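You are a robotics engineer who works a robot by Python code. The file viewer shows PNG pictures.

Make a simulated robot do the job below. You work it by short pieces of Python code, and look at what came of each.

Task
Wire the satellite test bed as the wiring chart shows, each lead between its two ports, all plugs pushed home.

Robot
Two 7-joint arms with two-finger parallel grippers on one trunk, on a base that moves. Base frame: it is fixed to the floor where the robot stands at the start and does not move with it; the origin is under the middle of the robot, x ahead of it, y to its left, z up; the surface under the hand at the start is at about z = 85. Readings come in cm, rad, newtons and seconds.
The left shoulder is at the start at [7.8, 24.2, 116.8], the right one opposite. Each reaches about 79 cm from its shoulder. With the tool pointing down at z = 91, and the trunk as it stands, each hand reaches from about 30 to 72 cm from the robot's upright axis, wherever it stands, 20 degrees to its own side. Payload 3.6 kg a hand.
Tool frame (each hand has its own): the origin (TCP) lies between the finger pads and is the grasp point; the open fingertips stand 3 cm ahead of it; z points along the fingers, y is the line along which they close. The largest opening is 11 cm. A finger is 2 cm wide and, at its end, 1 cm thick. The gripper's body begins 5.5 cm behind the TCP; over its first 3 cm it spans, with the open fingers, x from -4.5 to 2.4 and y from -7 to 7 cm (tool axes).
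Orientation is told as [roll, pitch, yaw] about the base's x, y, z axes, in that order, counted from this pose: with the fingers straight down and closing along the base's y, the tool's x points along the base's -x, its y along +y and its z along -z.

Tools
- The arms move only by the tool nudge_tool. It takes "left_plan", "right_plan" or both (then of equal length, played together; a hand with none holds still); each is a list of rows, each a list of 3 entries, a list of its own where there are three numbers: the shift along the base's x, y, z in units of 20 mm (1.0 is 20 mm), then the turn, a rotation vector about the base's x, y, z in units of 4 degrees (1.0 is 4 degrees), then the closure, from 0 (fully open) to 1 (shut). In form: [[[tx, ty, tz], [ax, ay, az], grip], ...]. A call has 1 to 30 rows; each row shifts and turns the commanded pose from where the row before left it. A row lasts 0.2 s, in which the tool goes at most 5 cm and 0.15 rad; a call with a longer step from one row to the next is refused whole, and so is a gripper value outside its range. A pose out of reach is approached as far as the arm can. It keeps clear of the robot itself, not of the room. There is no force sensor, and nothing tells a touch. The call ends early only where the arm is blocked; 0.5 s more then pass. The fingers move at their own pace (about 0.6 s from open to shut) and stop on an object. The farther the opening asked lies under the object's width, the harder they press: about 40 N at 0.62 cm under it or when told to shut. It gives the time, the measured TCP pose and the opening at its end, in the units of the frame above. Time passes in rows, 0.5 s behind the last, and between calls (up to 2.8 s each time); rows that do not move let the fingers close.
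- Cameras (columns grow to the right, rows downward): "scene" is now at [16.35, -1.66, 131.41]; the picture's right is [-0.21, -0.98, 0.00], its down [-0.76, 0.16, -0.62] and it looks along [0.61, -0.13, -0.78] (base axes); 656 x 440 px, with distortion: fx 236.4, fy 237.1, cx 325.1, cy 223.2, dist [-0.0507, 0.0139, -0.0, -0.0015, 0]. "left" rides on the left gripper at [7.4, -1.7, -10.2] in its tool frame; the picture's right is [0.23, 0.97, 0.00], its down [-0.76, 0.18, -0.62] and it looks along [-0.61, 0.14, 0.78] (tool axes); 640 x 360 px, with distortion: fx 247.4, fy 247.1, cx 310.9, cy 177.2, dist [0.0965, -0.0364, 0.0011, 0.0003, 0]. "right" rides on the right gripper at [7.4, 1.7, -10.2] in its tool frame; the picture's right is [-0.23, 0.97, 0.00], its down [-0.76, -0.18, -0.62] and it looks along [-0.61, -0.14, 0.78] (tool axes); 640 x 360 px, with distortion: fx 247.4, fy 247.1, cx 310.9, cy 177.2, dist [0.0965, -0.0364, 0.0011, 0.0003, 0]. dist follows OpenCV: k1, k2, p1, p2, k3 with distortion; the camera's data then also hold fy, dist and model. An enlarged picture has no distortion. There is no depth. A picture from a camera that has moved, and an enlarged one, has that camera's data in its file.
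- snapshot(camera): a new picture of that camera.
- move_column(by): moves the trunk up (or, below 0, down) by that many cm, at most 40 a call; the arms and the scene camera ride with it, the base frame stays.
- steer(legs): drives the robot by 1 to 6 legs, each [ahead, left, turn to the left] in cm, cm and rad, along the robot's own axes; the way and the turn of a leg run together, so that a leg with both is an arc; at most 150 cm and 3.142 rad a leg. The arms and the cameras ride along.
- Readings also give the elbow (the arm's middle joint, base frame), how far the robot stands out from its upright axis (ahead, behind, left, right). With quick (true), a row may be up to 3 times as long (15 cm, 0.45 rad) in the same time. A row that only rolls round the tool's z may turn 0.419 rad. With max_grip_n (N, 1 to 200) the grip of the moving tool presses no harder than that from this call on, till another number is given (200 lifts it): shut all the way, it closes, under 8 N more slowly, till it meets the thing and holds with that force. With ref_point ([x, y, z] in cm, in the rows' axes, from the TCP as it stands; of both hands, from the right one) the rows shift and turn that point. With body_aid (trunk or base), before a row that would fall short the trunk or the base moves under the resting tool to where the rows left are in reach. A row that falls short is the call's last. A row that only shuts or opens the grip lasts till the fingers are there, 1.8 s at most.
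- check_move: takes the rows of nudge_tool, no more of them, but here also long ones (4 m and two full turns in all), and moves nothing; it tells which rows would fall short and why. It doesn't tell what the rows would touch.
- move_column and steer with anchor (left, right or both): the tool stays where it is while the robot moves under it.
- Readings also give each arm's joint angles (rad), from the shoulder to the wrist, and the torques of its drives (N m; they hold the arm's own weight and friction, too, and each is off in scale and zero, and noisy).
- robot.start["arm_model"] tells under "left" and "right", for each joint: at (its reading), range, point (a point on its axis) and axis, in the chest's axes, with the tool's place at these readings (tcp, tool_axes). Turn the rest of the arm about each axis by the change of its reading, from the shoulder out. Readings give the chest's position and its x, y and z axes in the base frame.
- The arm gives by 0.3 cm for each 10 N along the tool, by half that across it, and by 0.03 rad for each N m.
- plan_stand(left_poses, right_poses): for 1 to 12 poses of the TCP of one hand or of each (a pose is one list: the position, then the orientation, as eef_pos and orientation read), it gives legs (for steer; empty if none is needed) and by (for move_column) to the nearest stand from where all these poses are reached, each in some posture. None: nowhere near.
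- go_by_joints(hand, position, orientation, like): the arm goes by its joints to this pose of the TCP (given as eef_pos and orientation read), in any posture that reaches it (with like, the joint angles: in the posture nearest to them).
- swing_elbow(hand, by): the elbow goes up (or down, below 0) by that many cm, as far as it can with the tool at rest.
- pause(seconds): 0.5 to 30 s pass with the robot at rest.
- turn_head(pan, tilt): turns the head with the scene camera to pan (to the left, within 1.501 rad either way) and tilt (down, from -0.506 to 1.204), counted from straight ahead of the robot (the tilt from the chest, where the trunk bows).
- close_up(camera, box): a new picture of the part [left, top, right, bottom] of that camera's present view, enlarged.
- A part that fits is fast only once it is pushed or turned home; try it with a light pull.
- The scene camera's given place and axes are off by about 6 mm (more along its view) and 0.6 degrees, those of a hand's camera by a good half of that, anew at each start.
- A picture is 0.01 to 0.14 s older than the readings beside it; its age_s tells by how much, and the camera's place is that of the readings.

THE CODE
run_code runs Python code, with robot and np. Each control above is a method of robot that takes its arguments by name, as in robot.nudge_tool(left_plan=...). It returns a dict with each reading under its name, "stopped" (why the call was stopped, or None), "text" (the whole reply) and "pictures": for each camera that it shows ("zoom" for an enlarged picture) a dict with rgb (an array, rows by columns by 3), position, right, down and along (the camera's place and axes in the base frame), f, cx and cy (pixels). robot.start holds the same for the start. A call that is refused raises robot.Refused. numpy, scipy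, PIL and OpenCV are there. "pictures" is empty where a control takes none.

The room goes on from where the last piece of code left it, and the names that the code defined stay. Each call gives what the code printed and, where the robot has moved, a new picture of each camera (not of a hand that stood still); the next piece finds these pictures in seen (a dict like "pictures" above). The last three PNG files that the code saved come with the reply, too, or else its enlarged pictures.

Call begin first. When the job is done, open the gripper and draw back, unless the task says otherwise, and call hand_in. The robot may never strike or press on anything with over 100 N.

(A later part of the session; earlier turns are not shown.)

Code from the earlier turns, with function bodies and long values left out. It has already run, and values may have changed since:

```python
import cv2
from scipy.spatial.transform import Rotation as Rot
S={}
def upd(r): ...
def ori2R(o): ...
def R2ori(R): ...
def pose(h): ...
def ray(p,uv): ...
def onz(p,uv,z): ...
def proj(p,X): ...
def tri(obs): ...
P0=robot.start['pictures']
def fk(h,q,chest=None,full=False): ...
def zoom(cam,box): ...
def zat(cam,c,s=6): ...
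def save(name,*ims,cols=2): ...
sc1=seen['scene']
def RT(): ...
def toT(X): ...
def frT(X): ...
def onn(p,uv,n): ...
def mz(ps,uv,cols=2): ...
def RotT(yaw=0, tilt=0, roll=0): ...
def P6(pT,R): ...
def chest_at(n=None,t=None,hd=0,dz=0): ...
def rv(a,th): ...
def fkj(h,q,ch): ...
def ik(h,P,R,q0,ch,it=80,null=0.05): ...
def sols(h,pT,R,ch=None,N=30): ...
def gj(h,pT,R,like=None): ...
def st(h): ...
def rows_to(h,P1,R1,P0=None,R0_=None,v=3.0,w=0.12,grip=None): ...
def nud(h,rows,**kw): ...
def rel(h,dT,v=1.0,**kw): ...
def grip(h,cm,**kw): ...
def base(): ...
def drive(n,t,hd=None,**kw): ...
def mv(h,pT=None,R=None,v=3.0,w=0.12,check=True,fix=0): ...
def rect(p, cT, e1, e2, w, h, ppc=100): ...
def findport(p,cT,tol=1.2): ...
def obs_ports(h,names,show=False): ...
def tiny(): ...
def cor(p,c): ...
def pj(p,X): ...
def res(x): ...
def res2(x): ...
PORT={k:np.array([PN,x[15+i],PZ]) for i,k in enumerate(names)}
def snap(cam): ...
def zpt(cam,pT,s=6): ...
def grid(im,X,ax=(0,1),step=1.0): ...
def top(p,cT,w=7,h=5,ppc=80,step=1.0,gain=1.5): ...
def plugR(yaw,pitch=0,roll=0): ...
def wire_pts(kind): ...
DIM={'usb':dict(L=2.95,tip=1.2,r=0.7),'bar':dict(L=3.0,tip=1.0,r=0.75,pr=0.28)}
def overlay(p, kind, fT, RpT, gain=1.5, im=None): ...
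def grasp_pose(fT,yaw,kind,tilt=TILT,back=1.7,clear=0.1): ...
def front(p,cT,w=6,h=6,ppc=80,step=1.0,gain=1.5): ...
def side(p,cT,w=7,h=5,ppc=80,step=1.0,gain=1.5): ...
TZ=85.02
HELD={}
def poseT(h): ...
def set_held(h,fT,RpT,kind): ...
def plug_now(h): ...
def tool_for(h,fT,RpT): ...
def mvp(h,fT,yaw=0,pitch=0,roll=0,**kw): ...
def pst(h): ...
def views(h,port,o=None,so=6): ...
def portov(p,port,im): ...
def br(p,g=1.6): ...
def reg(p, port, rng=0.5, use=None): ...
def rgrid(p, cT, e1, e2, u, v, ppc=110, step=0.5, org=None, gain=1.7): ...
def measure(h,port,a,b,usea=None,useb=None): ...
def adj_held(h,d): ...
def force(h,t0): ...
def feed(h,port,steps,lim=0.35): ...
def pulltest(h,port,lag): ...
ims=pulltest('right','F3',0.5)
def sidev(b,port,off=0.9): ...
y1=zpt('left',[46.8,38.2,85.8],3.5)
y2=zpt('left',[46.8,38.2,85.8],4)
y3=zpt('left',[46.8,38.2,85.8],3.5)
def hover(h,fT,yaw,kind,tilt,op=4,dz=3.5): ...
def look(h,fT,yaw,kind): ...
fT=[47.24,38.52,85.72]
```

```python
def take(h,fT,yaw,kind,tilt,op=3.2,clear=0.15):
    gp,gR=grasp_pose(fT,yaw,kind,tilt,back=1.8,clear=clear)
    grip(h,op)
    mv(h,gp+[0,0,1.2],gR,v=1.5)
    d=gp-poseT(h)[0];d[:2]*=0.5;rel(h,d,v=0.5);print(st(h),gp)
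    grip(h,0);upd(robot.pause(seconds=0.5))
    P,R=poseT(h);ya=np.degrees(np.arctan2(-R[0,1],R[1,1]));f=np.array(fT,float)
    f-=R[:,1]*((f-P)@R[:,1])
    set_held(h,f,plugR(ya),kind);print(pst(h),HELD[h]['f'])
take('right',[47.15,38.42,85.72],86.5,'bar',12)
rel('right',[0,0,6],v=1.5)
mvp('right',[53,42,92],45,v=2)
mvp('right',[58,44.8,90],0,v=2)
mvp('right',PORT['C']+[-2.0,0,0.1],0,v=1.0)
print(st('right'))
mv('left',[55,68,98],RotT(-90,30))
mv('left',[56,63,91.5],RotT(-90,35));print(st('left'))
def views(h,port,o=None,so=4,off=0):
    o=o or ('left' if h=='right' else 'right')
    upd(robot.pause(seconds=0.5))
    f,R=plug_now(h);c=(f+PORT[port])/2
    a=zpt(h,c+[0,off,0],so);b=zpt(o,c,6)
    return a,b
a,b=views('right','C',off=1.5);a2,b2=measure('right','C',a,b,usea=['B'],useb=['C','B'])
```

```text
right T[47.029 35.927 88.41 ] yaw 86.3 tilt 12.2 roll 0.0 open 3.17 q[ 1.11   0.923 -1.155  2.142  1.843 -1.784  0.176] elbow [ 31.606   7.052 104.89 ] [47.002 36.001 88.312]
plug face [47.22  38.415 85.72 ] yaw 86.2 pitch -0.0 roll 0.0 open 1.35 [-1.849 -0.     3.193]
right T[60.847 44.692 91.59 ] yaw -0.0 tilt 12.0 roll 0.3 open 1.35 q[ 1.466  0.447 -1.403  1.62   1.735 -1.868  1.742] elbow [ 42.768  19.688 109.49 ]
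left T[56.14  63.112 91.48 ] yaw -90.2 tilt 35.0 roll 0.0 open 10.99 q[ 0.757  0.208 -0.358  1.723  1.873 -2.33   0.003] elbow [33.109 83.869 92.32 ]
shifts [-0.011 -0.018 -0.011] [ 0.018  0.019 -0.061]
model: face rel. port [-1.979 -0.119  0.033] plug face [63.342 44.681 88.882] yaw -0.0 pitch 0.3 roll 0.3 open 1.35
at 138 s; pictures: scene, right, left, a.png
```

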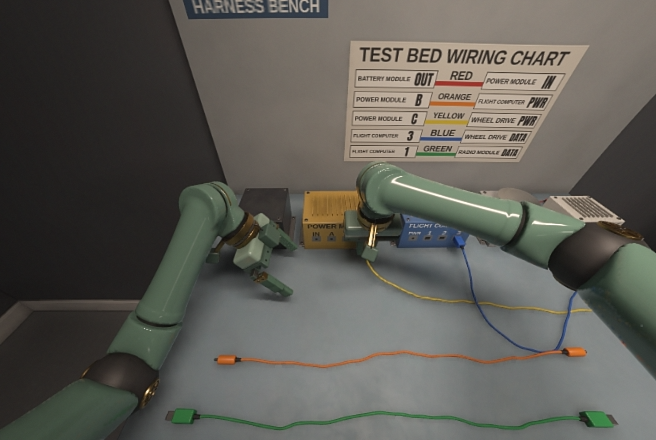

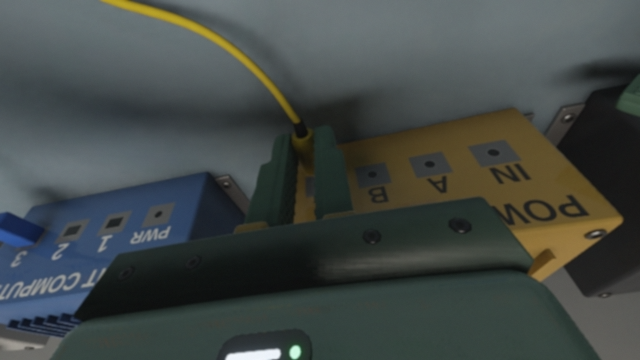

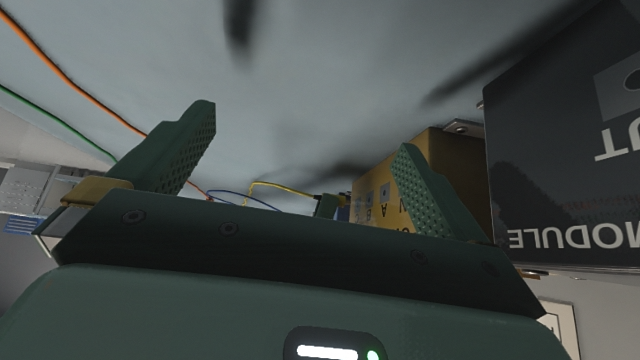

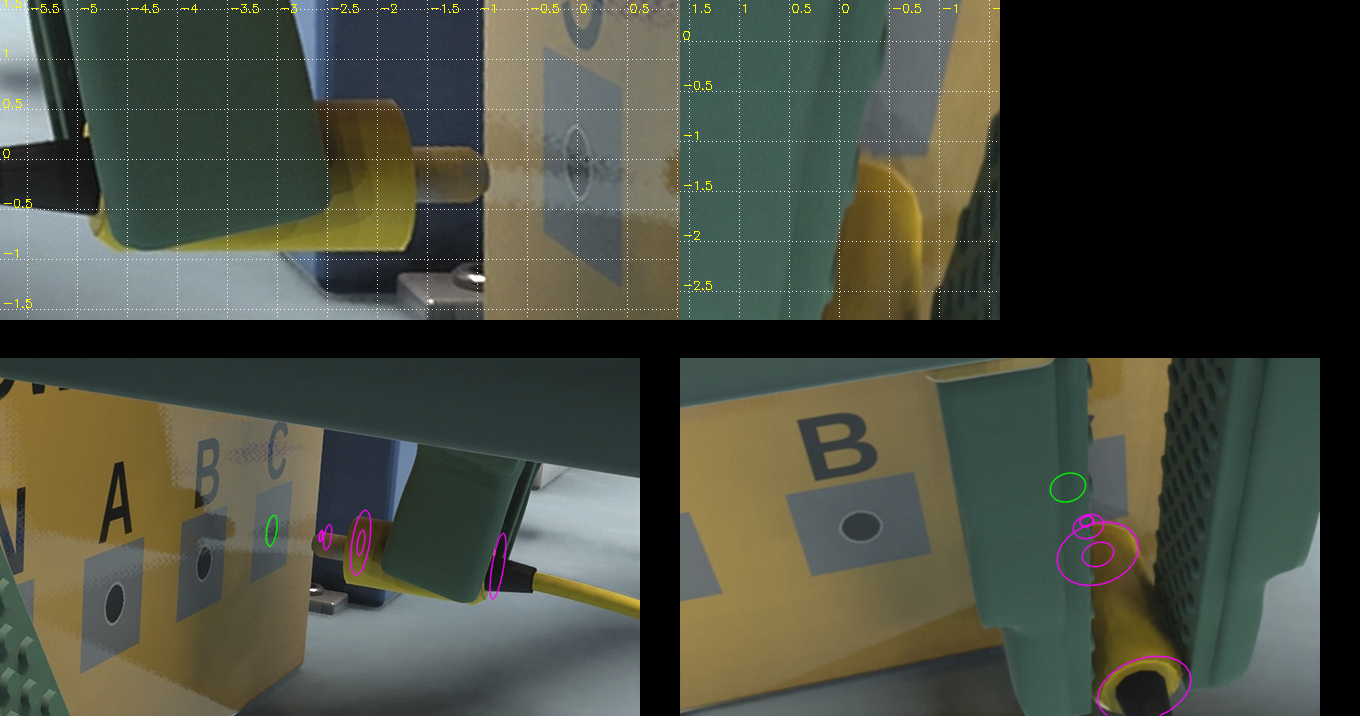

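```python
r=upd(robot.swing_elbow(hand='left',by=14));print(st('left'))
DIM['bar']['r']=0.73
adj_held('right',[0.2,0,-0.17])
rel('right',[0.55,0.11,0.15],v=0.3)
a,b=views('right','C',off=1.5);a2,b2=measure('right','C',a,b,usea=['B'],useb=['C','B'])
```

```text
left T[56.202 63.094 91.5  ] yaw -89.9 tilt 35.2 roll 0.2 open 10.99 q[ 1.292  0.684 -1.264  1.723  1.977 -1.337 -0.295] elbow [ 37.325  96.339 106.08 ]
shifts [-0.039 -0.054 -0.038] [-0.03  -0.023  0.059]
model: face rel. port [-1.177  0.02  -0.077] plug face [64.144 44.82  88.772] yaw -0.0 pitch 0.3 roll 0.3 open 1.35
at 141 s; pictures: scene, right, a.png
```

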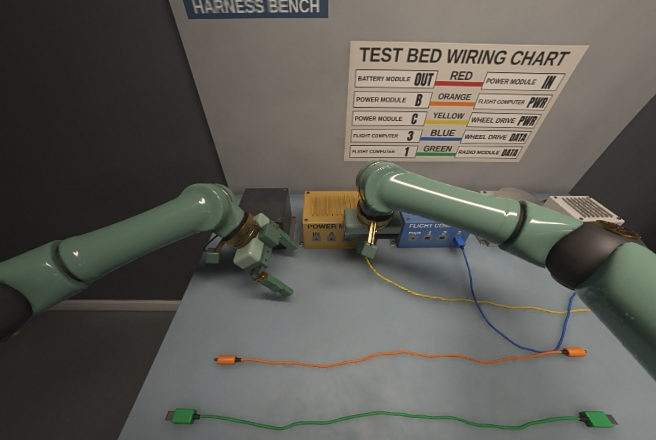

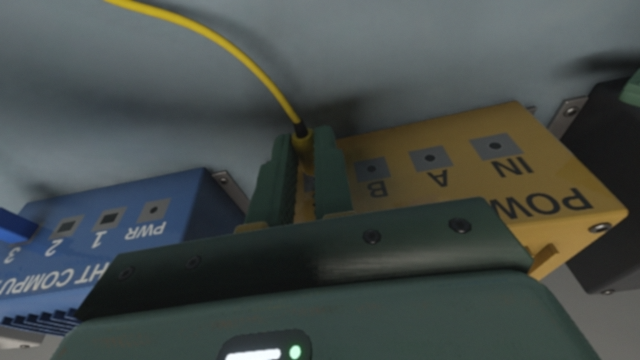

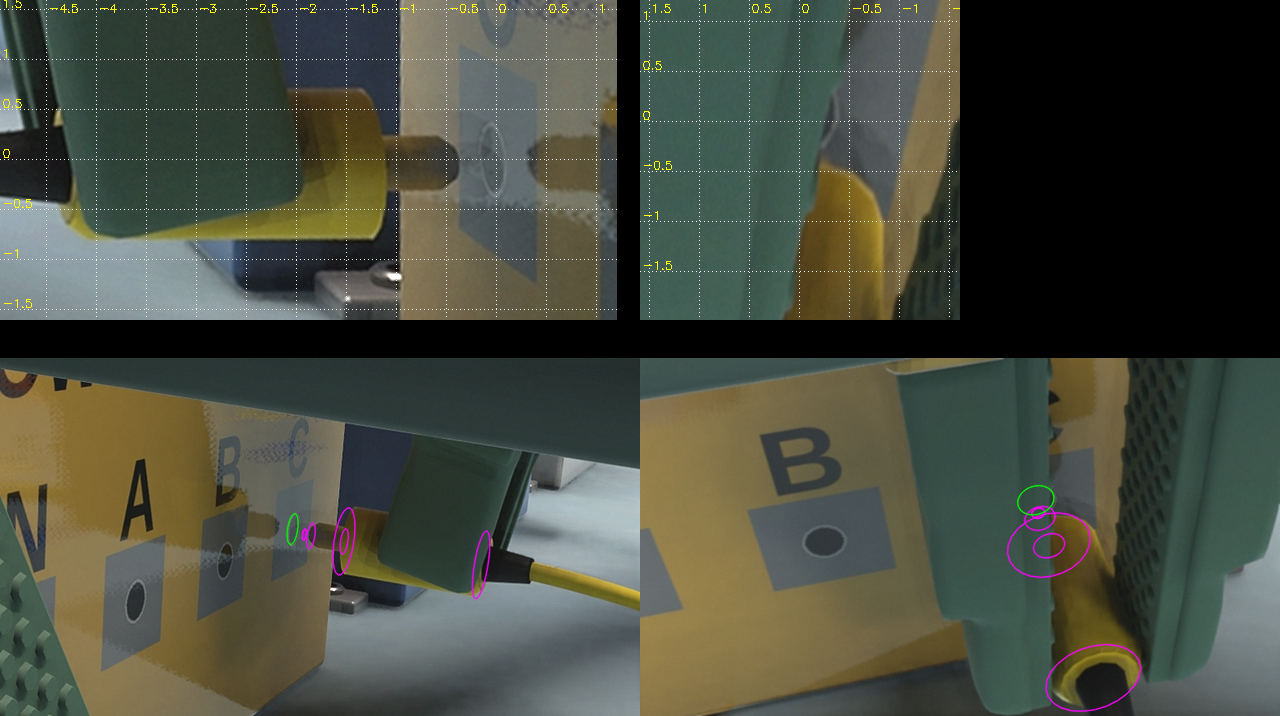

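```python
adj_held('right',[-0.08,0,0.03])
rel('right',[0.15,0.04,0.04])
feed('right','C',[0.25,0.25,0.2,0.2,0.2,0.2,0.2],lim=0.42)
a,b=views('right','C',off=1.5);a2,b2=measure('right','C',a,b,usea=['B'],useb=['A','B'])
```

```text
cmd 0.25 face [-0.972 -0.055  0.078] lag 0.13 ypr -0.0 0.2 0.3 F [ 1. -0.  1.] open 1.35
cmd 0.50 face [-0.968  0.042 -0.042] lag 0.38 ypr -0.0 -0.1 0.4 F [4. 1. 1.] open 1.35
cmd 0.70 face [-0.667  0.059 -0.048] lag 0.27 ypr -0.0 -0.2 0.4 F [5. 1. 1.] open 1.35
cmd 0.90 face [-0.469  0.087 -0.003] lag 0.28 ypr 0.1 -0.3 0.3 F [7. 2. 2.] open 1.35
cmd 1.10 face [-0.434  0.017  0.01 ] lag 0.44 ypr 0.1 -0.5 0.4 F [ 7. -1.  3.] open 1.35
shifts [-0.041  0.037 -0.052] [-0.099 -0.02  -0.069]
model: face rel. port [-0.434  0.017  0.01 ] plug face [64.886 44.817 88.859] yaw 0.1 pitch -0.5 roll 0.4 open 1.35
at 145 s; pictures: scene, right, a.png
```

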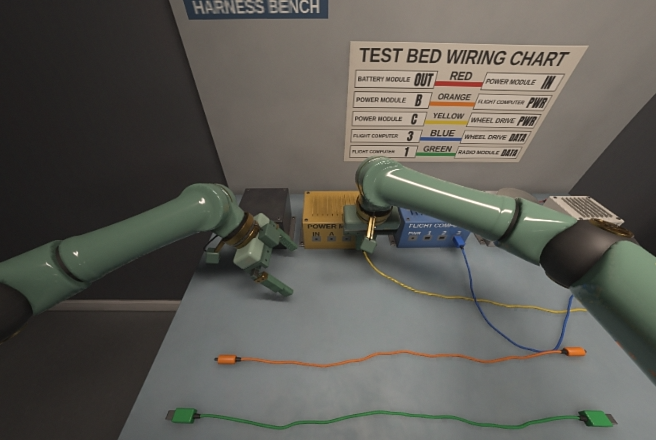

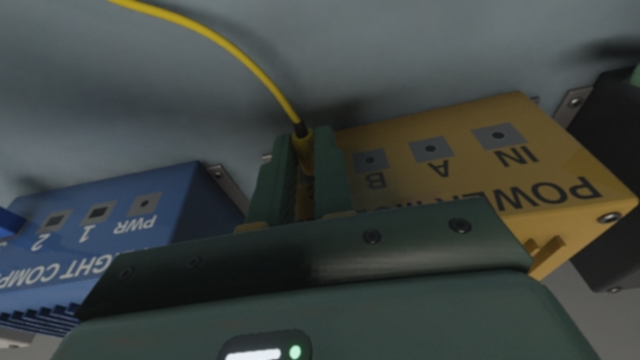

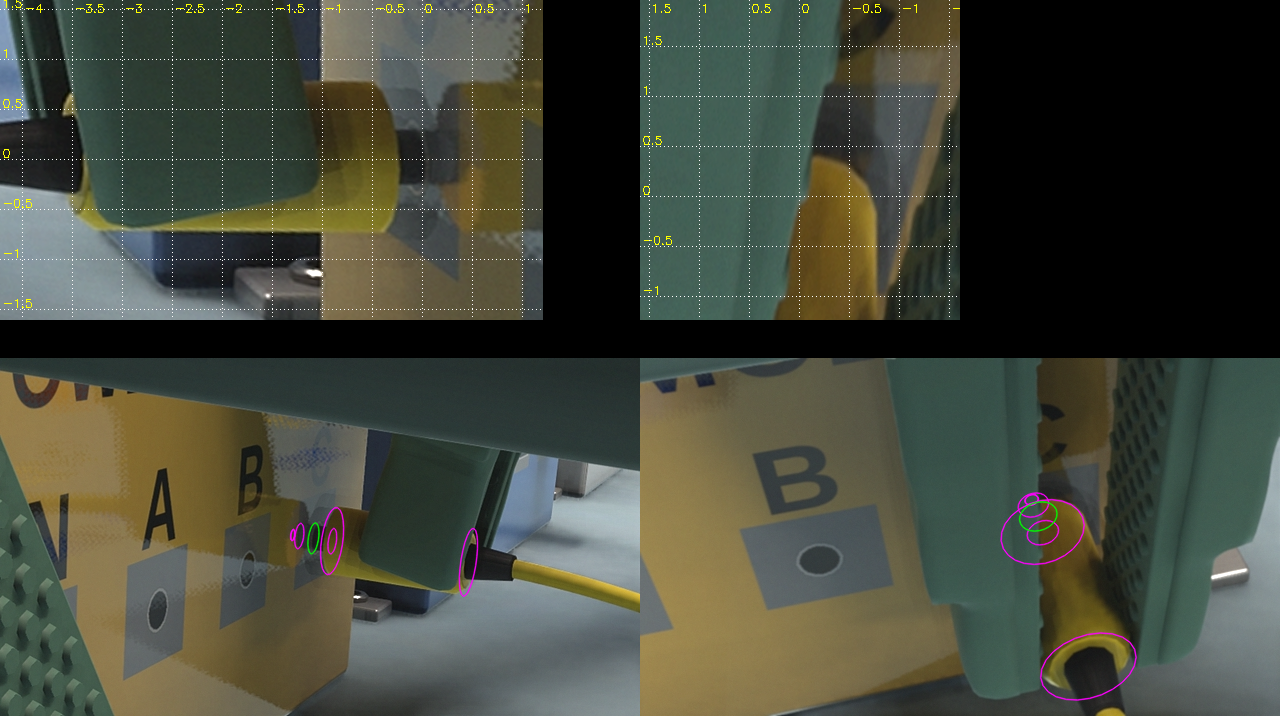

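```python
feed('right','C',[0.15,0.15,0.15,0.15],lim=0.3)
a,b=views('right','C',off=1.5);a2,b2=measure('right','C',a,b,usea=['B'],useb=['A','B'])
```

```text
cmd 0.15 face [-0.131  0.08   0.057] lag -0.15 ypr 0.0 -0.5 0.3 F [-2.  1.  1.] open 1.35
cmd 0.30 face [-0.113  0.077  0.062] lag -0.02 ypr 0.1 -0.4 0.3 F [ 1.  2. -1.] open 1.35
cmd 0.45 face [ 0.06   0.05  -0.048] lag -0.04 ypr 0.1 -0.4 0.3 F [ 2.  2. -4.] open 1.35
cmd 0.60 face [ 0.06   0.063 -0.053] lag 0.11 ypr 0.1 -0.5 0.3 F [ 3.  2. -1.] open 1.35
shifts [-0.048 -0.032 -0.045] [0.017 0.002 0.019]
model: face rel. port [ 0.06   0.063 -0.053] plug face [65.381 44.863 88.796] yaw 0.1 pitch -0.5 roll 0.3 open 1.35
at 148 s; pictures: scene, right, a.png
```

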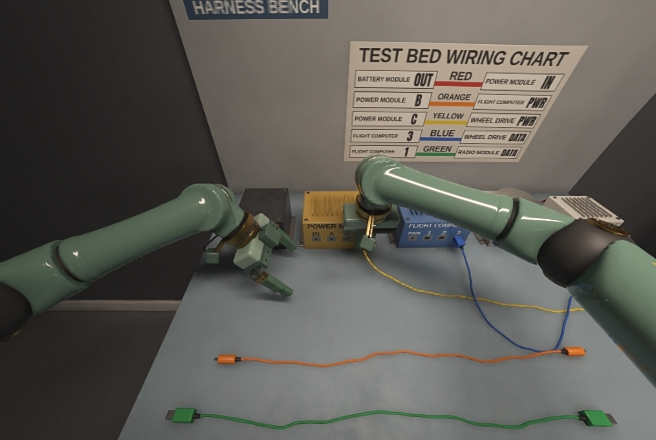

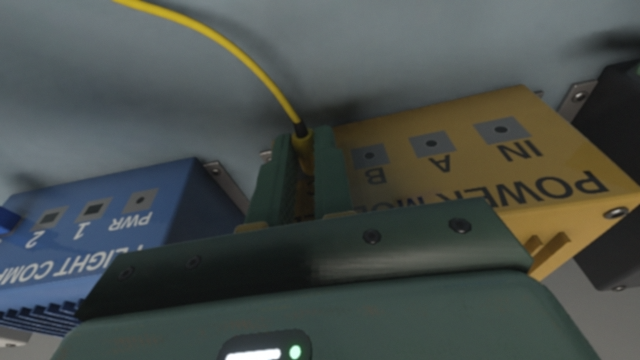

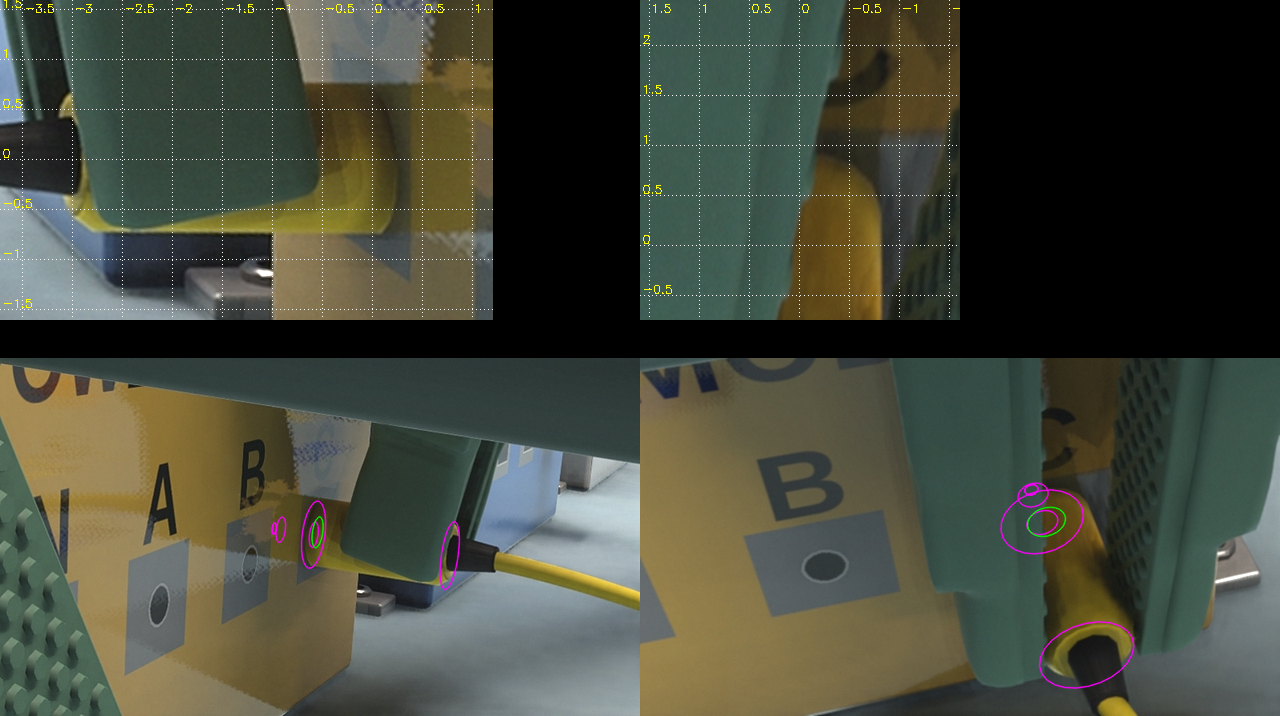

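```python
def finish(h,port,lag,op):
    t0=np.array(S[h+'_joint torques']);o='left' if h=='right' else 'right'
    for d in(0.15,-lag-0.15,-0.15,0.15+0.35,-0.33):
        rel(h,[d,0,0],v=0.15);print(f'{d:.2f}',plug_now(h)[0]-PORT[port],force(h,t0).round(0))
    grip(h,op)
    rel(h,[-1.1,0,5],v=1.5)
    b=zpt(o,PORT[port]+[-1,0,0])
    save('a.png',br(b)[::-1,::-1],br(zpt(h,PORT[port]+[-1,0,0],4))[::-1,::-1])
finish('right','C',0.5,2.3)
```

```text
0.15 [ 0.058  0.052 -0.048] [ 3. -1.  1.]
-0.65 [ 0.061  0.059 -0.053] [-10.  -2.  -1.]
-0.15 [ 0.066  0.058 -0.05 ] [-11.  -2.  -1.]
0.50 [ 0.062  0.056 -0.053] [-1.  1. -2.]
-0.33 [ 0.073  0.062 -0.042] [-9. -1. -2.]
at 154 s; pictures: scene, right, a.png
```

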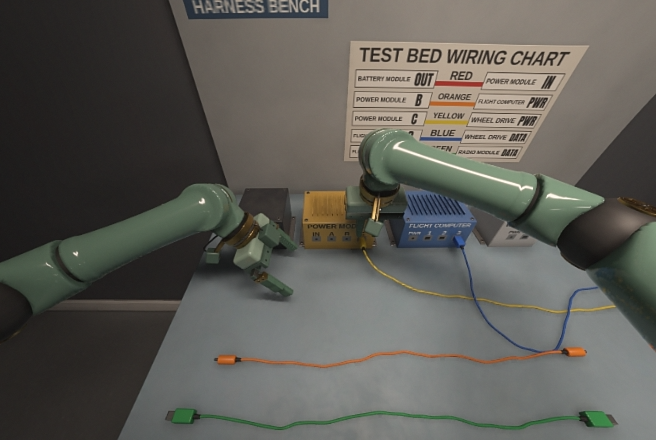

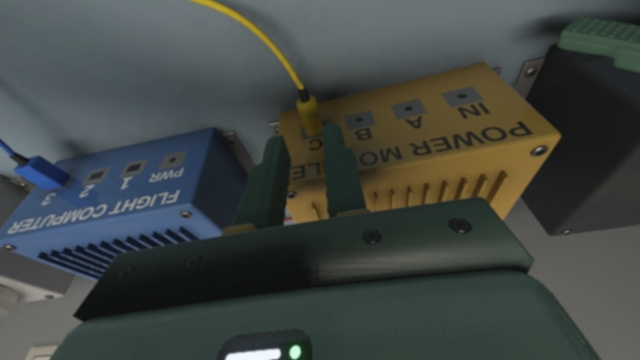

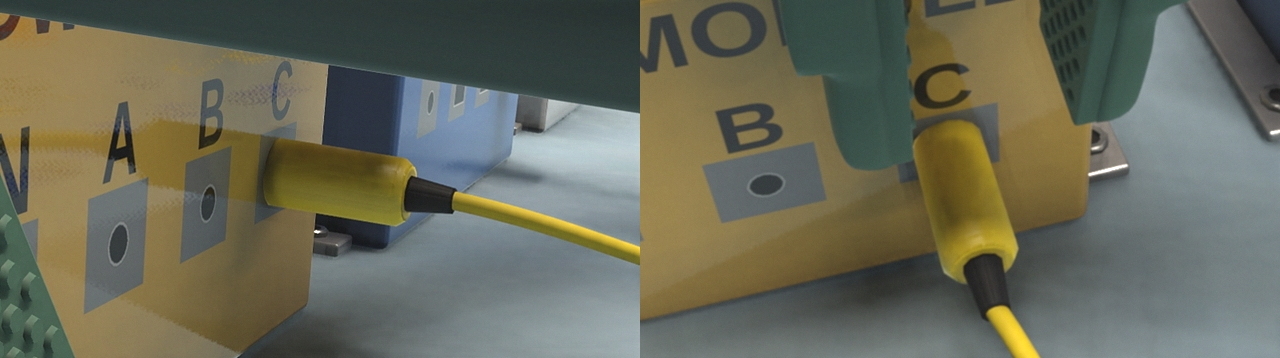

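```python
def elb(h,zmin=104,ztar=112):
    z=S[h+'_elbow'][2]
    if z<zmin: upd(robot.swing_elbow(hand=h,by=float(ztar-z)))
def mvs(h,pT,R,seg=14,**kw):
    P0,Rc=poseT(h);Rc=RT()@Rc;a=Rot.from_matrix(R@Rc.T).as_rotvec();pT=np.array(pT,float)
    n=int(np.ceil(max(np.linalg.norm(pT-P0)/seg,np.linalg.norm(a)/0.6,0.01)))
    for i in range(1,n+1):
        elb(h);mv(h,P0+(pT-P0)*i/n,Rot.from_rotvec(a*i/n).as_matrix()@Rc,**kw)
    elb(h)
mvs('left',[55,68,102],RotT(-80,30))
mvs('left',[52,98,108],RotT(-45,20));print(st('left'))
sc=snap('scene');print(toT(onz(sc,[(226,359)],85.7)))
mvs('right',[52,48,102],RotT(20,12))
gp,gR=grasp_pose([38.5,74,85.72],90,'bar',12)
print(sols('right',gp,gR)[:3])
mvs('right',gp+[0,0,12],gR);print(st('right'))
w=look('right',[38.5,74,85.72],90,'bar')
```

```text
left T[ 51.885  97.994 108.   ] yaw -45.2 tilt 20.2 roll 0.1 open 10.99 q[ 1.658  1.438 -1.183  1.785  2.377 -1.888  0.185] elbow [ 20.487 109.237 116.96 ]
[[37.2   72.461 85.7  ]]
[(array([ 1.376, -0.185, -1.577,  1.617,  1.703, -1.733,  0.758]), np.float64(0.21668054985930382), array([ 42.238,  39.031, 105.693])), (array([ 1.392, -0.185, -1.59 ,  1.617, -2.48 ,  1.713,  2.851]), np.float64(0.15134917120491354), array([ 42.389,  39.043, 106.108])), (array([ 0.655, -0.395, -0.998,  1.617,  2.39 ,  2.638,  1.709]), np.float64(0.0060560871769424485), array([28.494, 44.635, 92.527]))]
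right T[ 38.538  71.677 100.1  ] yaw 90.0 tilt 12.0 roll 0.4 open 2.33 q[ 1.492 -0.234 -1.311  1.663  2.018 -2.098  0.969] elbow [ 43.175  40.4   109.74 ]
at 164 s; pictures: scene, right, left, b.png
```

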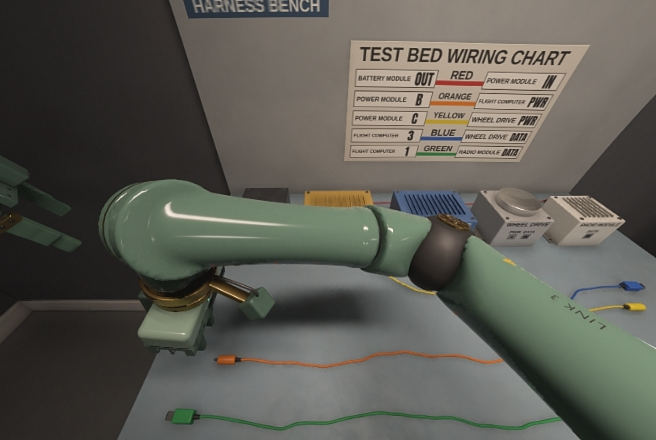

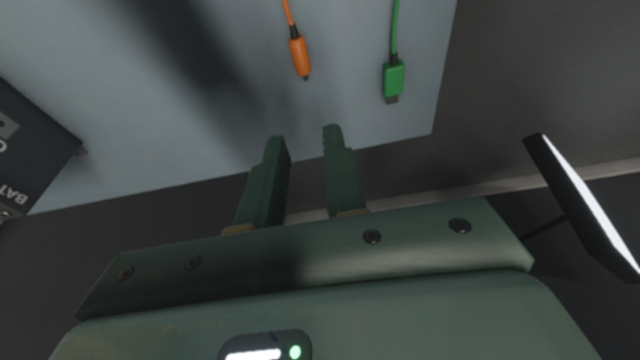

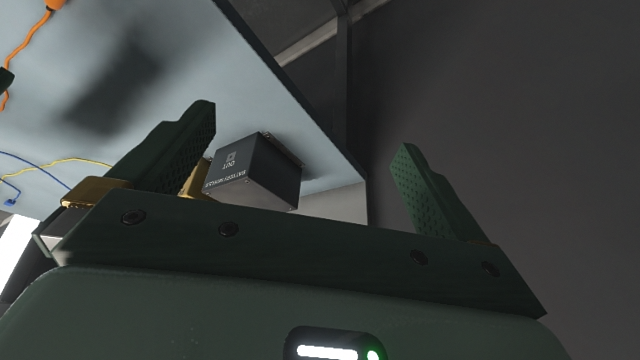

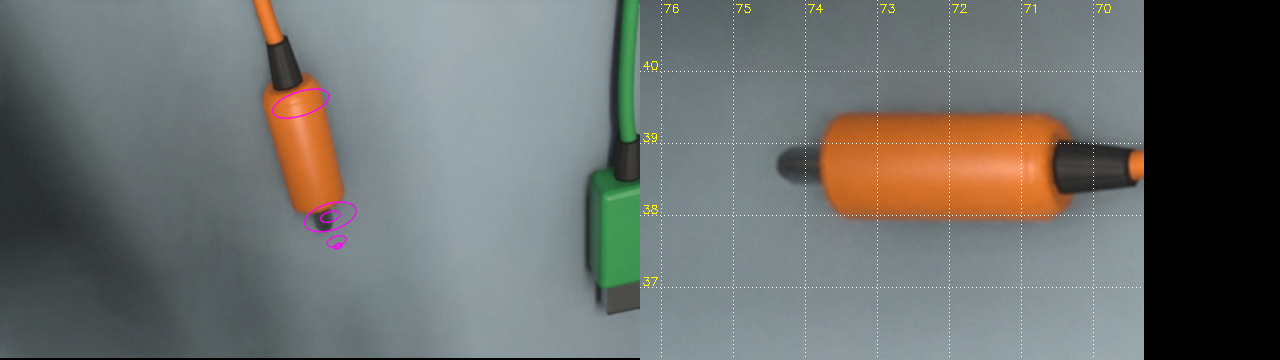

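```python
fT=[38.68,73.52,85.74]
gp,gR=grasp_pose(fT,89.8,'bar',12,back=1.8);mv('right',gp+[0,0,4],gR)
take('right',fT,89.8,'bar',12)
rel('right',[0,0,7],v=1.5)
mvp('right',[48,64,94],55,v=2)
mvp('right',[56,52,93],10,v=2)
mvp('right',PORT['B']+[-5,0.3,1.5],0,v=1.5)
mvp('right',PORT['B']+[-1.8,0,0.15],0,v=1.0)
print(st('right'))
mvs('left',[55,73,99],RotT(-90,30))
mvs('left',[56,67,91.5],RotT(-90,35));print(st('left'))
a,b=views('right','B',off=1.5);a2,b2=measure('right','B',a,b,usea=['A'],useb=['A','B'])
```

```text
right T[38.7   71.203 88.28 ] yaw 89.9 tilt 12.1 roll -0.1 open 3.23 q[ 1.19  -0.182 -1.421  1.632  1.655 -1.979  0.785] elbow [ 40.176  38.803 101.01 ] [38.672 71.096 88.312]
plug face [38.776 73.52  85.74 ] yaw 89.9 pitch -0.0 roll 0.0 open 1.31 [-1.842 -0.     2.854]
right T[61.043 48.619 91.54 ] yaw 0.0 tilt 12.1 roll -0.2 open 1.31 q[ 1.449  0.326 -1.375  1.541  1.721 -1.925  1.792] elbow [ 43.32   22.984 108.1  ]
left T[56.026 67.032 91.55 ] yaw -89.7 tilt 34.9 roll -0.1 open 10.99 q[ 1.311  0.784 -1.283  1.74   2.049 -1.332 -0.374] elbow [ 35.912  98.548 107.23 ]
shifts [ 0.027 -0.024  0.038] [-0.102 -0.032 -0.016]
model: face rel. port [-1.839 -0.113  0.235] plug face [63.481 48.483 89.085] yaw -0.0 pitch 0.1 roll -0.3 open 1.31
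at 182 s; pictures: scene, right, left, a.png
```

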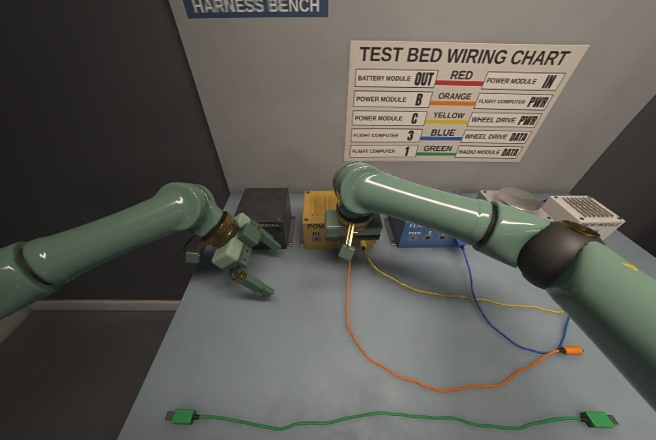

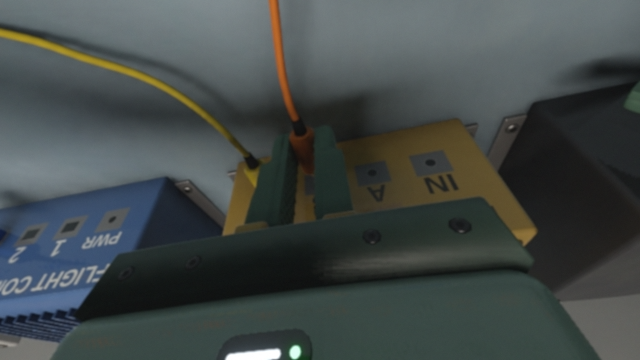

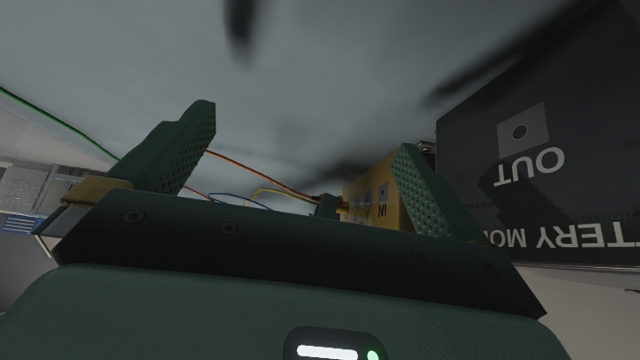

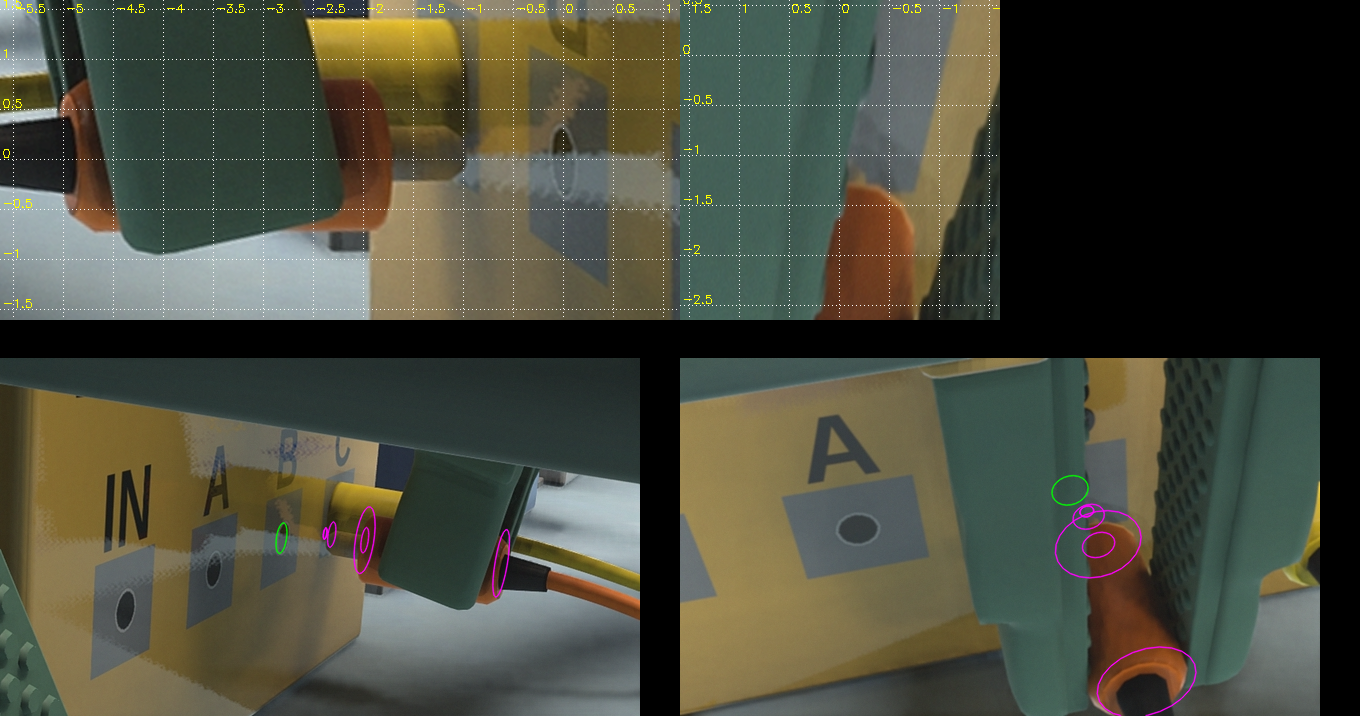

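```python
adj_held('right',[-0.04,0,-0.2])
rel('right',[0.7,0.05,-0.04],v=0.3)
feed('right','B',[0.25,0.25,0.2,0.2,0.2,0.2,0.2,0.2],lim=0.5)
a,b=views('right','B',off=1.5);a2,b2=measure('right','B',a,b,usea=['A'],useb=['A','IN'])
```

```text
cmd 0.25 face [-0.865 -0.095 -0.039] lag -0.12 ypr -0.0 0.0 -0.3 F [ 2.  0. -1.] open 1.31
cmd 0.50 face [-0.667 -0.008  0.021] lag -0.07 ypr 0.2 -0.0 -0.1 F [ 1. -3. -1.] open 1.31
cmd 0.70 face [-0.691  0.038 -0.014] lag 0.16 ypr 0.2 -0.1 -0.2 F [ 5. -0. -1.] open 1.31
cmd 0.90 face [-0.619  0.014 -0.016] lag 0.28 ypr 0.2 -0.2 -0.2 F [ 6. -0. -0.] open 1.31
cmd 1.10 face [-0.442 -0.015  0.009] lag 0.31 ypr 0.2 -0.3 -0.3 F [ 8. -0.  0.] open 1.31
cmd 1.30 face [-0.357  0.076  0.02 ] lag 0.42 ypr 0.3 -0.5 -0.2 F [ 8. -2.  0.] open 1.31
cmd 1.50 face [-0.039 -0.057 -0.086] lag 0.30 ypr 0.2 -0.4 -0.2 F [ 8. -0. -0.] open 1.31
cmd 1.70 face [0.23  0.002 0.044] lag 0.23 ypr 0.2 -0.4 -0.1 F [11. -1. -1.] open 1.31
shifts [ 0.048 -0.079  0.064] [-0.036 -0.009 -0.018]
model: face rel. port [0.23  0.002 0.044] plug face [65.551 48.598 88.894] yaw 0.2 pitch -0.4 roll -0.1 open 1.31
at 188 s; pictures: scene, right, a.png
```

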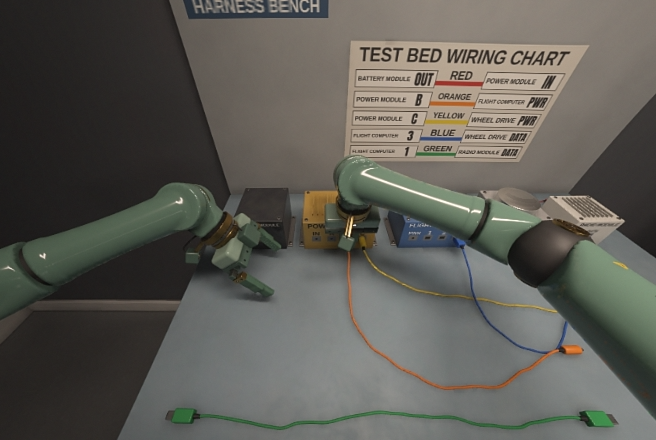

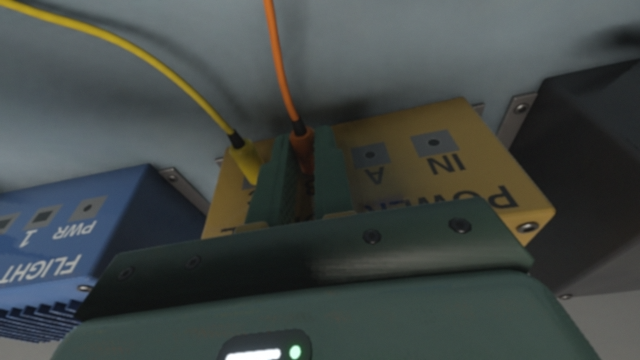

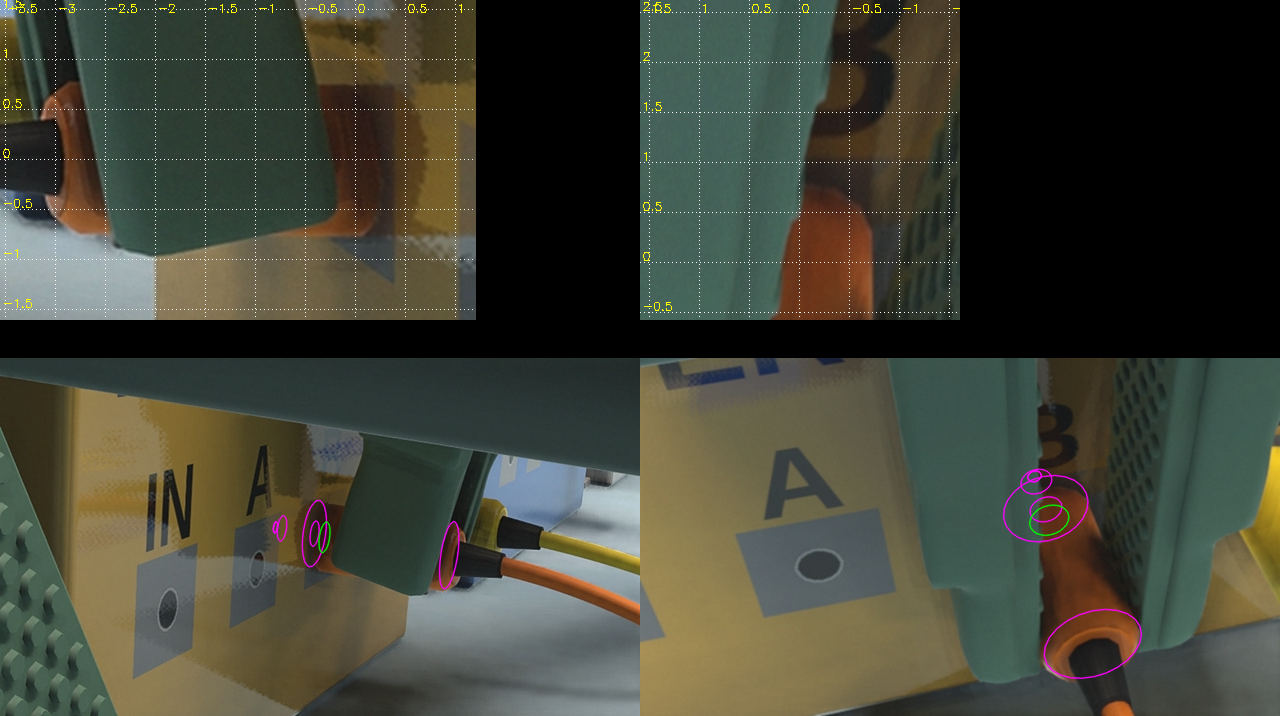

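```python
finish('right','B',0.45,2.0)
r=upd(robot.turn_head(pan=-0.5,tilt=0.85))
```

```text
0.15 [ 0.222 -0.003  0.037] [4. 1. 0.]
-0.60 [ 0.226 -0.002  0.041] [-8. -1.  0.]
-0.15 [ 0.229 -0.002  0.033] [-11.  -1.   0.]
0.50 [0.229 0.008 0.037] [-2.  1.  1.]
-0.33 [ 0.23  -0.003  0.036] [-8. -1.  2.]
at 196 s; pictures: scene, right, a.png
```

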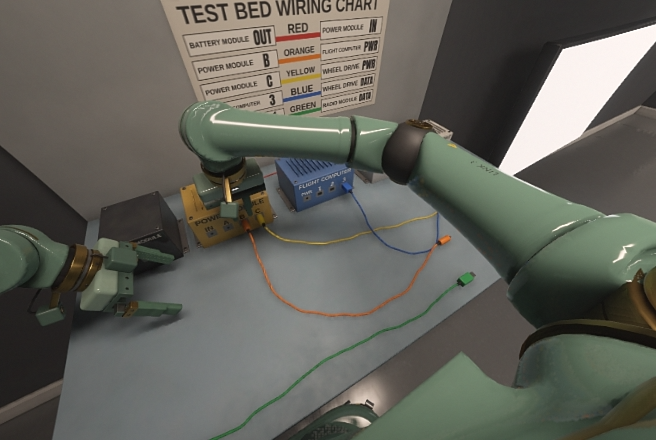

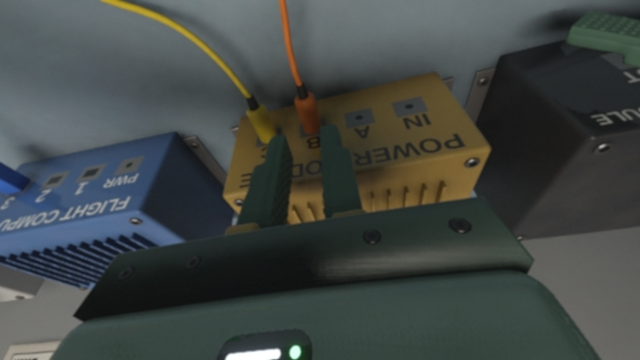

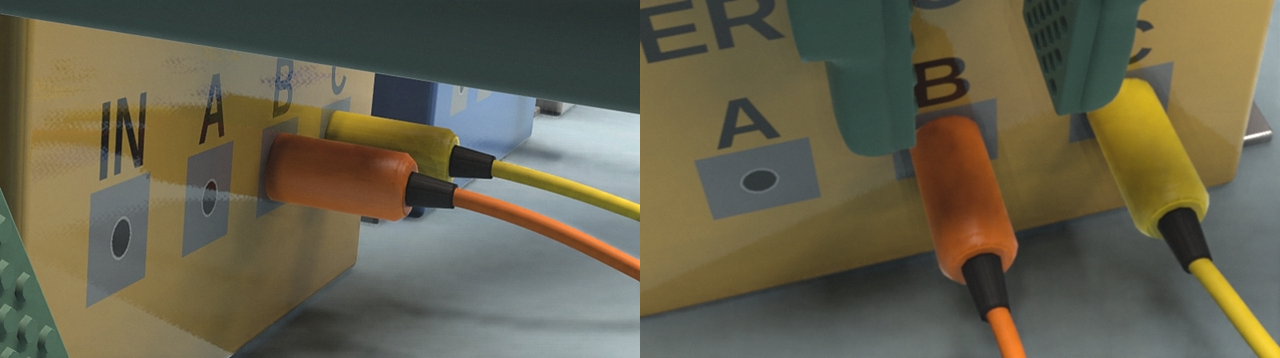

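```python
X,e=tri([(P0['scene'],(553,290)),(sc1,(577,293)),(seen['scene'],(502,173))]);print('lamp',toT(X),e)
mvs('right',[54,44,106],RotT(0,14))
mvs('left',[53,72,106],RotT(-70,25))
mvs('right',[46,25,112],RotT(0,14))
drive(6,16,0)
print(st('right'));print(st('left'))
for pT,R in[([46,-12,112],RotT(-30,14)),([52,-10,88],RotT(-90,14)),([63,1.7,91.5],RotT(0,14)),([63,-15.7,91.5],RotT(0,14)),([29,11,88],RotT(-90,14))]:
    print(pT,[(o[0].round(2),round(o[1],2),o[2].round(0)) for o in sols('right',pT,R) if o[0][5]>0 and o[0][4]<0])
r=upd(robot.turn_head(pan=-0.1,tilt=0.85))
```

```text
lamp [ 54.247 -55.154  68.998] [array([-1.6, -5.2]), array([ 0.9, -7.5]), array([3.5, 8. ])]
base [ 5.991 16.234 -0.347] None
right T[ 45.431 -13.814 112.07 ] yaw -0.5 tilt 13.9 roll -0.2 open 2.03 q[ 1.941  1.211 -1.269  2.255  2.531 -2.239  1.859] elbow [ 26.613 -36.829 120.05 ]
left T[ 53.039  32.706 105.87 ] yaw -70.9 tilt 24.9 roll 0.3 open 10.99 q[ 1.709  0.962 -1.321  2.025  2.204 -1.613  0.319] elbow [ 34.234  63.905 116.81 ]
[46, -12, 112] [(array([ 2.35,  1.08, -1.76,  2.23, -2.08,  2.09, -2.21]), np.float64(0.28), array([ 28., -35., 126.])), (array([-0.19,  2.29,  0.64,  2.23, -1.63,  1.52, -2.07]), np.float64(0.28), array([ 23., -31., 136.]))]
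[52, -10, 88] [(array([ 1.81,  0.76, -2.01,  1.89, -2.26,  1.69, -0.93]), np.float64(0.56), array([ 38., -28., 117.]))]
[63, 1.7, 91.5] [(array([ 1.88,  0.47, -2.  ,  1.58, -2.03,  1.3 , -2.36]), np.float64(0.57), array([ 42., -20., 120.]))]
[63, -15.7, 91.5] [(array([ 1.86,  0.88, -1.97,  1.6 , -2.03,  1.28, -2.74]), np.float64(0.26), array([ 35., -31., 118.])), (array([-0.93,  2.47,  0.58,  1.6 , -1.56,  0.86, -2.64]), np.float64(0.1), array([ 37., -27., 126.]))]
[29, 11, 88] [(array([ 1.85, -0.02, -2.04,  2.28, -2.1 ,  1.58,  0.23]), np.float64(0.23), array([ 45.,  -5., 119.]))]
at 206 s; pictures: scene, right, left
```

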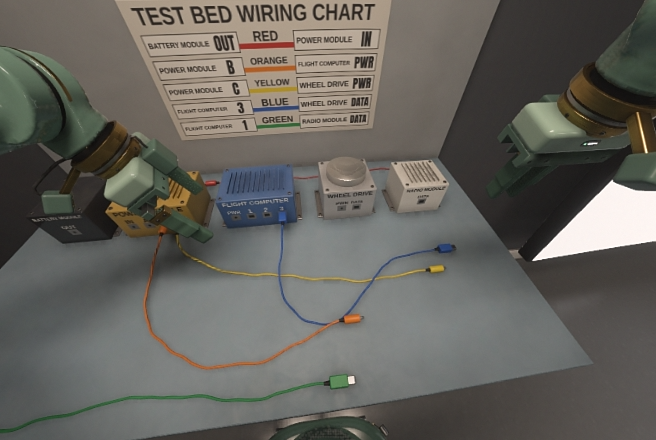

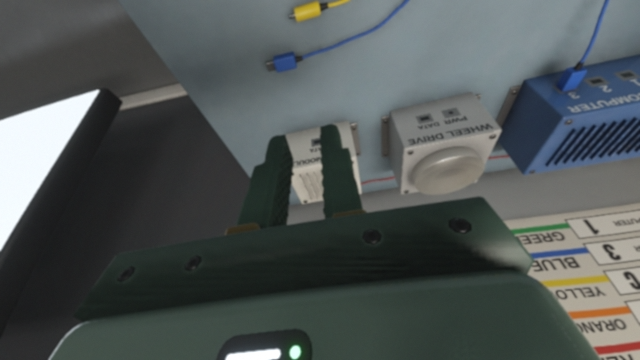

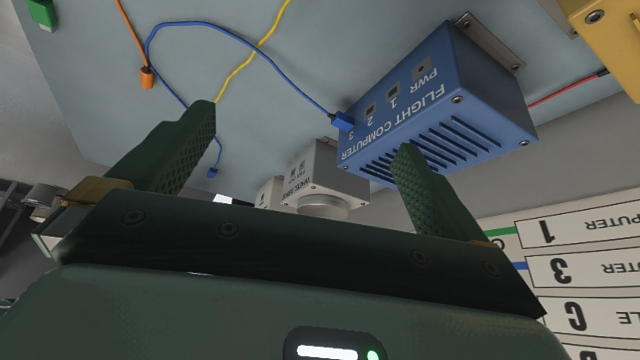

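```python
sc=snap('scene');pr=snap('right');pl=snap('left')
X,e=tri([(sc,(533,262)),(pr,(100,90))]);print('lamp',toT(X),e)
X,e=tri([(sc,(533,262)),(sc1,(577,293)),(P0['scene'],(553,289))]);print('lamp',toT(X),e)
d1=zpt('left',[70,3.5,96],4)
save('a.png',side(d1,[70,3.5,94],w=14,h=10,ppc=45),br(zpt('right',[83,-18,85.5],3))[::-1,::-1])
r=gj('right',[47,-10,112],RotT(-50,14),[2.2,0.95,-1.8,2.15,-2.1,2.0,-1.8]);print(r['stopped'],st('right'))
```

```text
lamp [ 71.165 -93.762  34.17 ] [array([-0.2, -0.1]), array([-0.3, -0.2])]
lamp [ 56.716 -61.989  61.975] [array([-0.8,  1.6]), array([-0.5, -2.6]), array([1.1, 1.3])]
None right T[ 46.857 -10.041 112.08 ] yaw -49.9 tilt 14.0 roll 0.1 open 2.03 q[ 2.384  0.941 -1.815  2.162 -2.056  2.126 -1.847] elbow [ 30.497 -31.801 128.27 ]
at 212 s; pictures: scene, right, a.png
```

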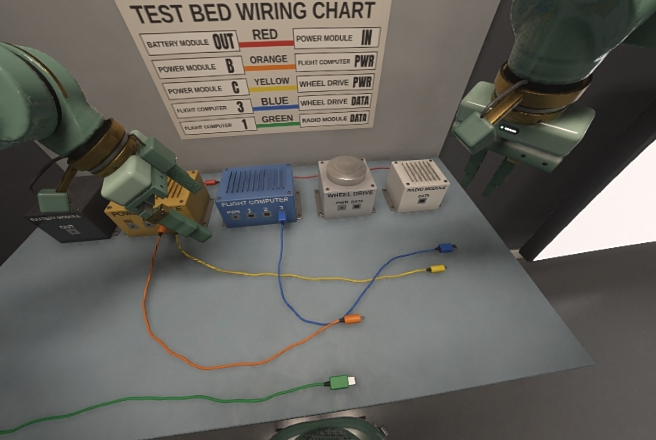

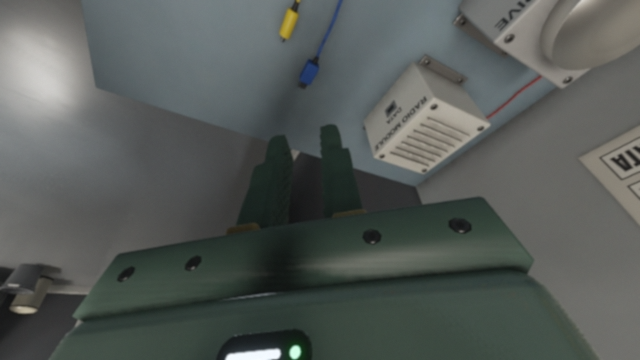

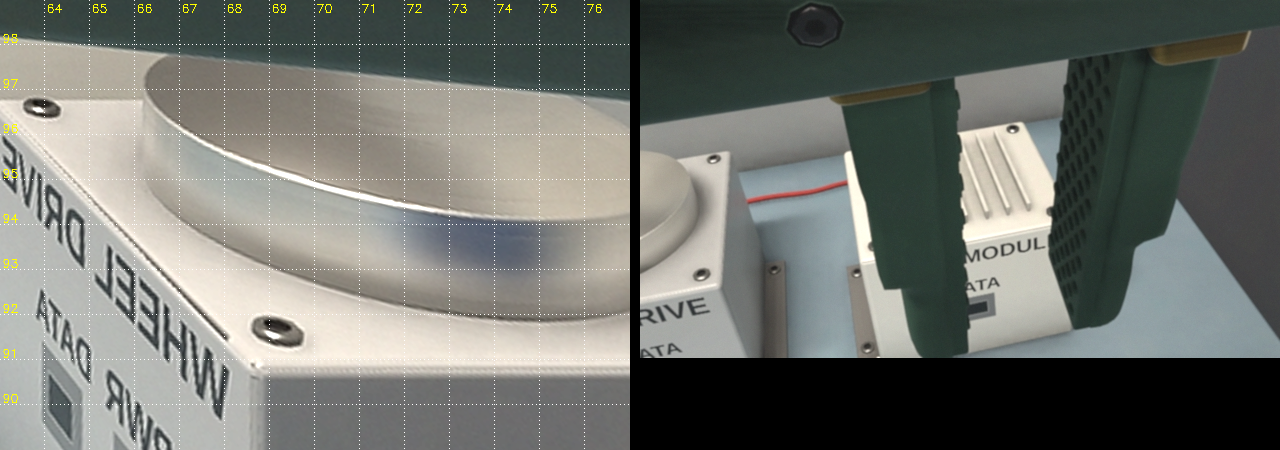

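```python
def findcol(p,col,cT,R=4.0,z=None):
    # rough plug centre and heading from its colour, on a level plane
    im,X=rect(p,[cT[0],cT[1],z or TZ+0.9],[0,-1,0],[-1,0,0],2*R,2*R,30)
    hsv=cv2.cvtColor(im,cv2.COLOR_RGB2HSV);H=hsv[...,0].astype(int)
    h0={'blue':112,'yellow':25,'orange':11,'green':66,'red':0}[col]
    m=((np.abs((H-h0+90)%180-90)<(14 if col in('blue','green') else 7))&(hsv[...,1]>115)).astype(np.uint8)
    m=cv2.morphologyEx(m,cv2.MORPH_OPEN,cv2.getStructuringElement(cv2.MORPH_ELLIPSE,(23,23)))
    n,lab,stt,cen=cv2.connectedComponentsWithStats(m);k=1+np.argmax(stt[1:,4]);P=X[lab==k][:,:2]
    c=P.mean(0);w,v=np.linalg.eigh(np.cov(P.T));return c,np.degrees(np.arctan2(v[1,1],v[0,1]))%180
pr=snap('right');c=toT(onz(pr,(310,71),85.9))[0];print(c,findcol(zpt('right',c,3),'blue',c),toT(onz(pr,(290,20),85.7)))
c2,ya=findcol(zpt('right',c,3),'blue',c);ya-=180
fT=np.r_[c2,85.72]+1.5*plugR(ya)[:,0]
w=hover('right',fT,ya,'usb',14,op=3.6,dz=5);print(fT,ya)
```

```text
[ 52.438 -17.203  85.9  ] (array([ 52.388, -17.52 ]), np.float64(94.0493827415755)) [[ 47.396 -12.64   85.7  ]]
right T[ 52.271 -16.447  93.31 ] yaw -85.6 tilt 14.0 roll -0.1 open 3.64 q[ 1.909  0.977 -1.932  1.946 -2.302  1.843 -1.264] elbow [ 33.133 -32.59  118.61 ]
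[ 52.498 -19.019  85.72 ] -85.78535052840691
at 215 s; pictures: scene, right, b.png
```

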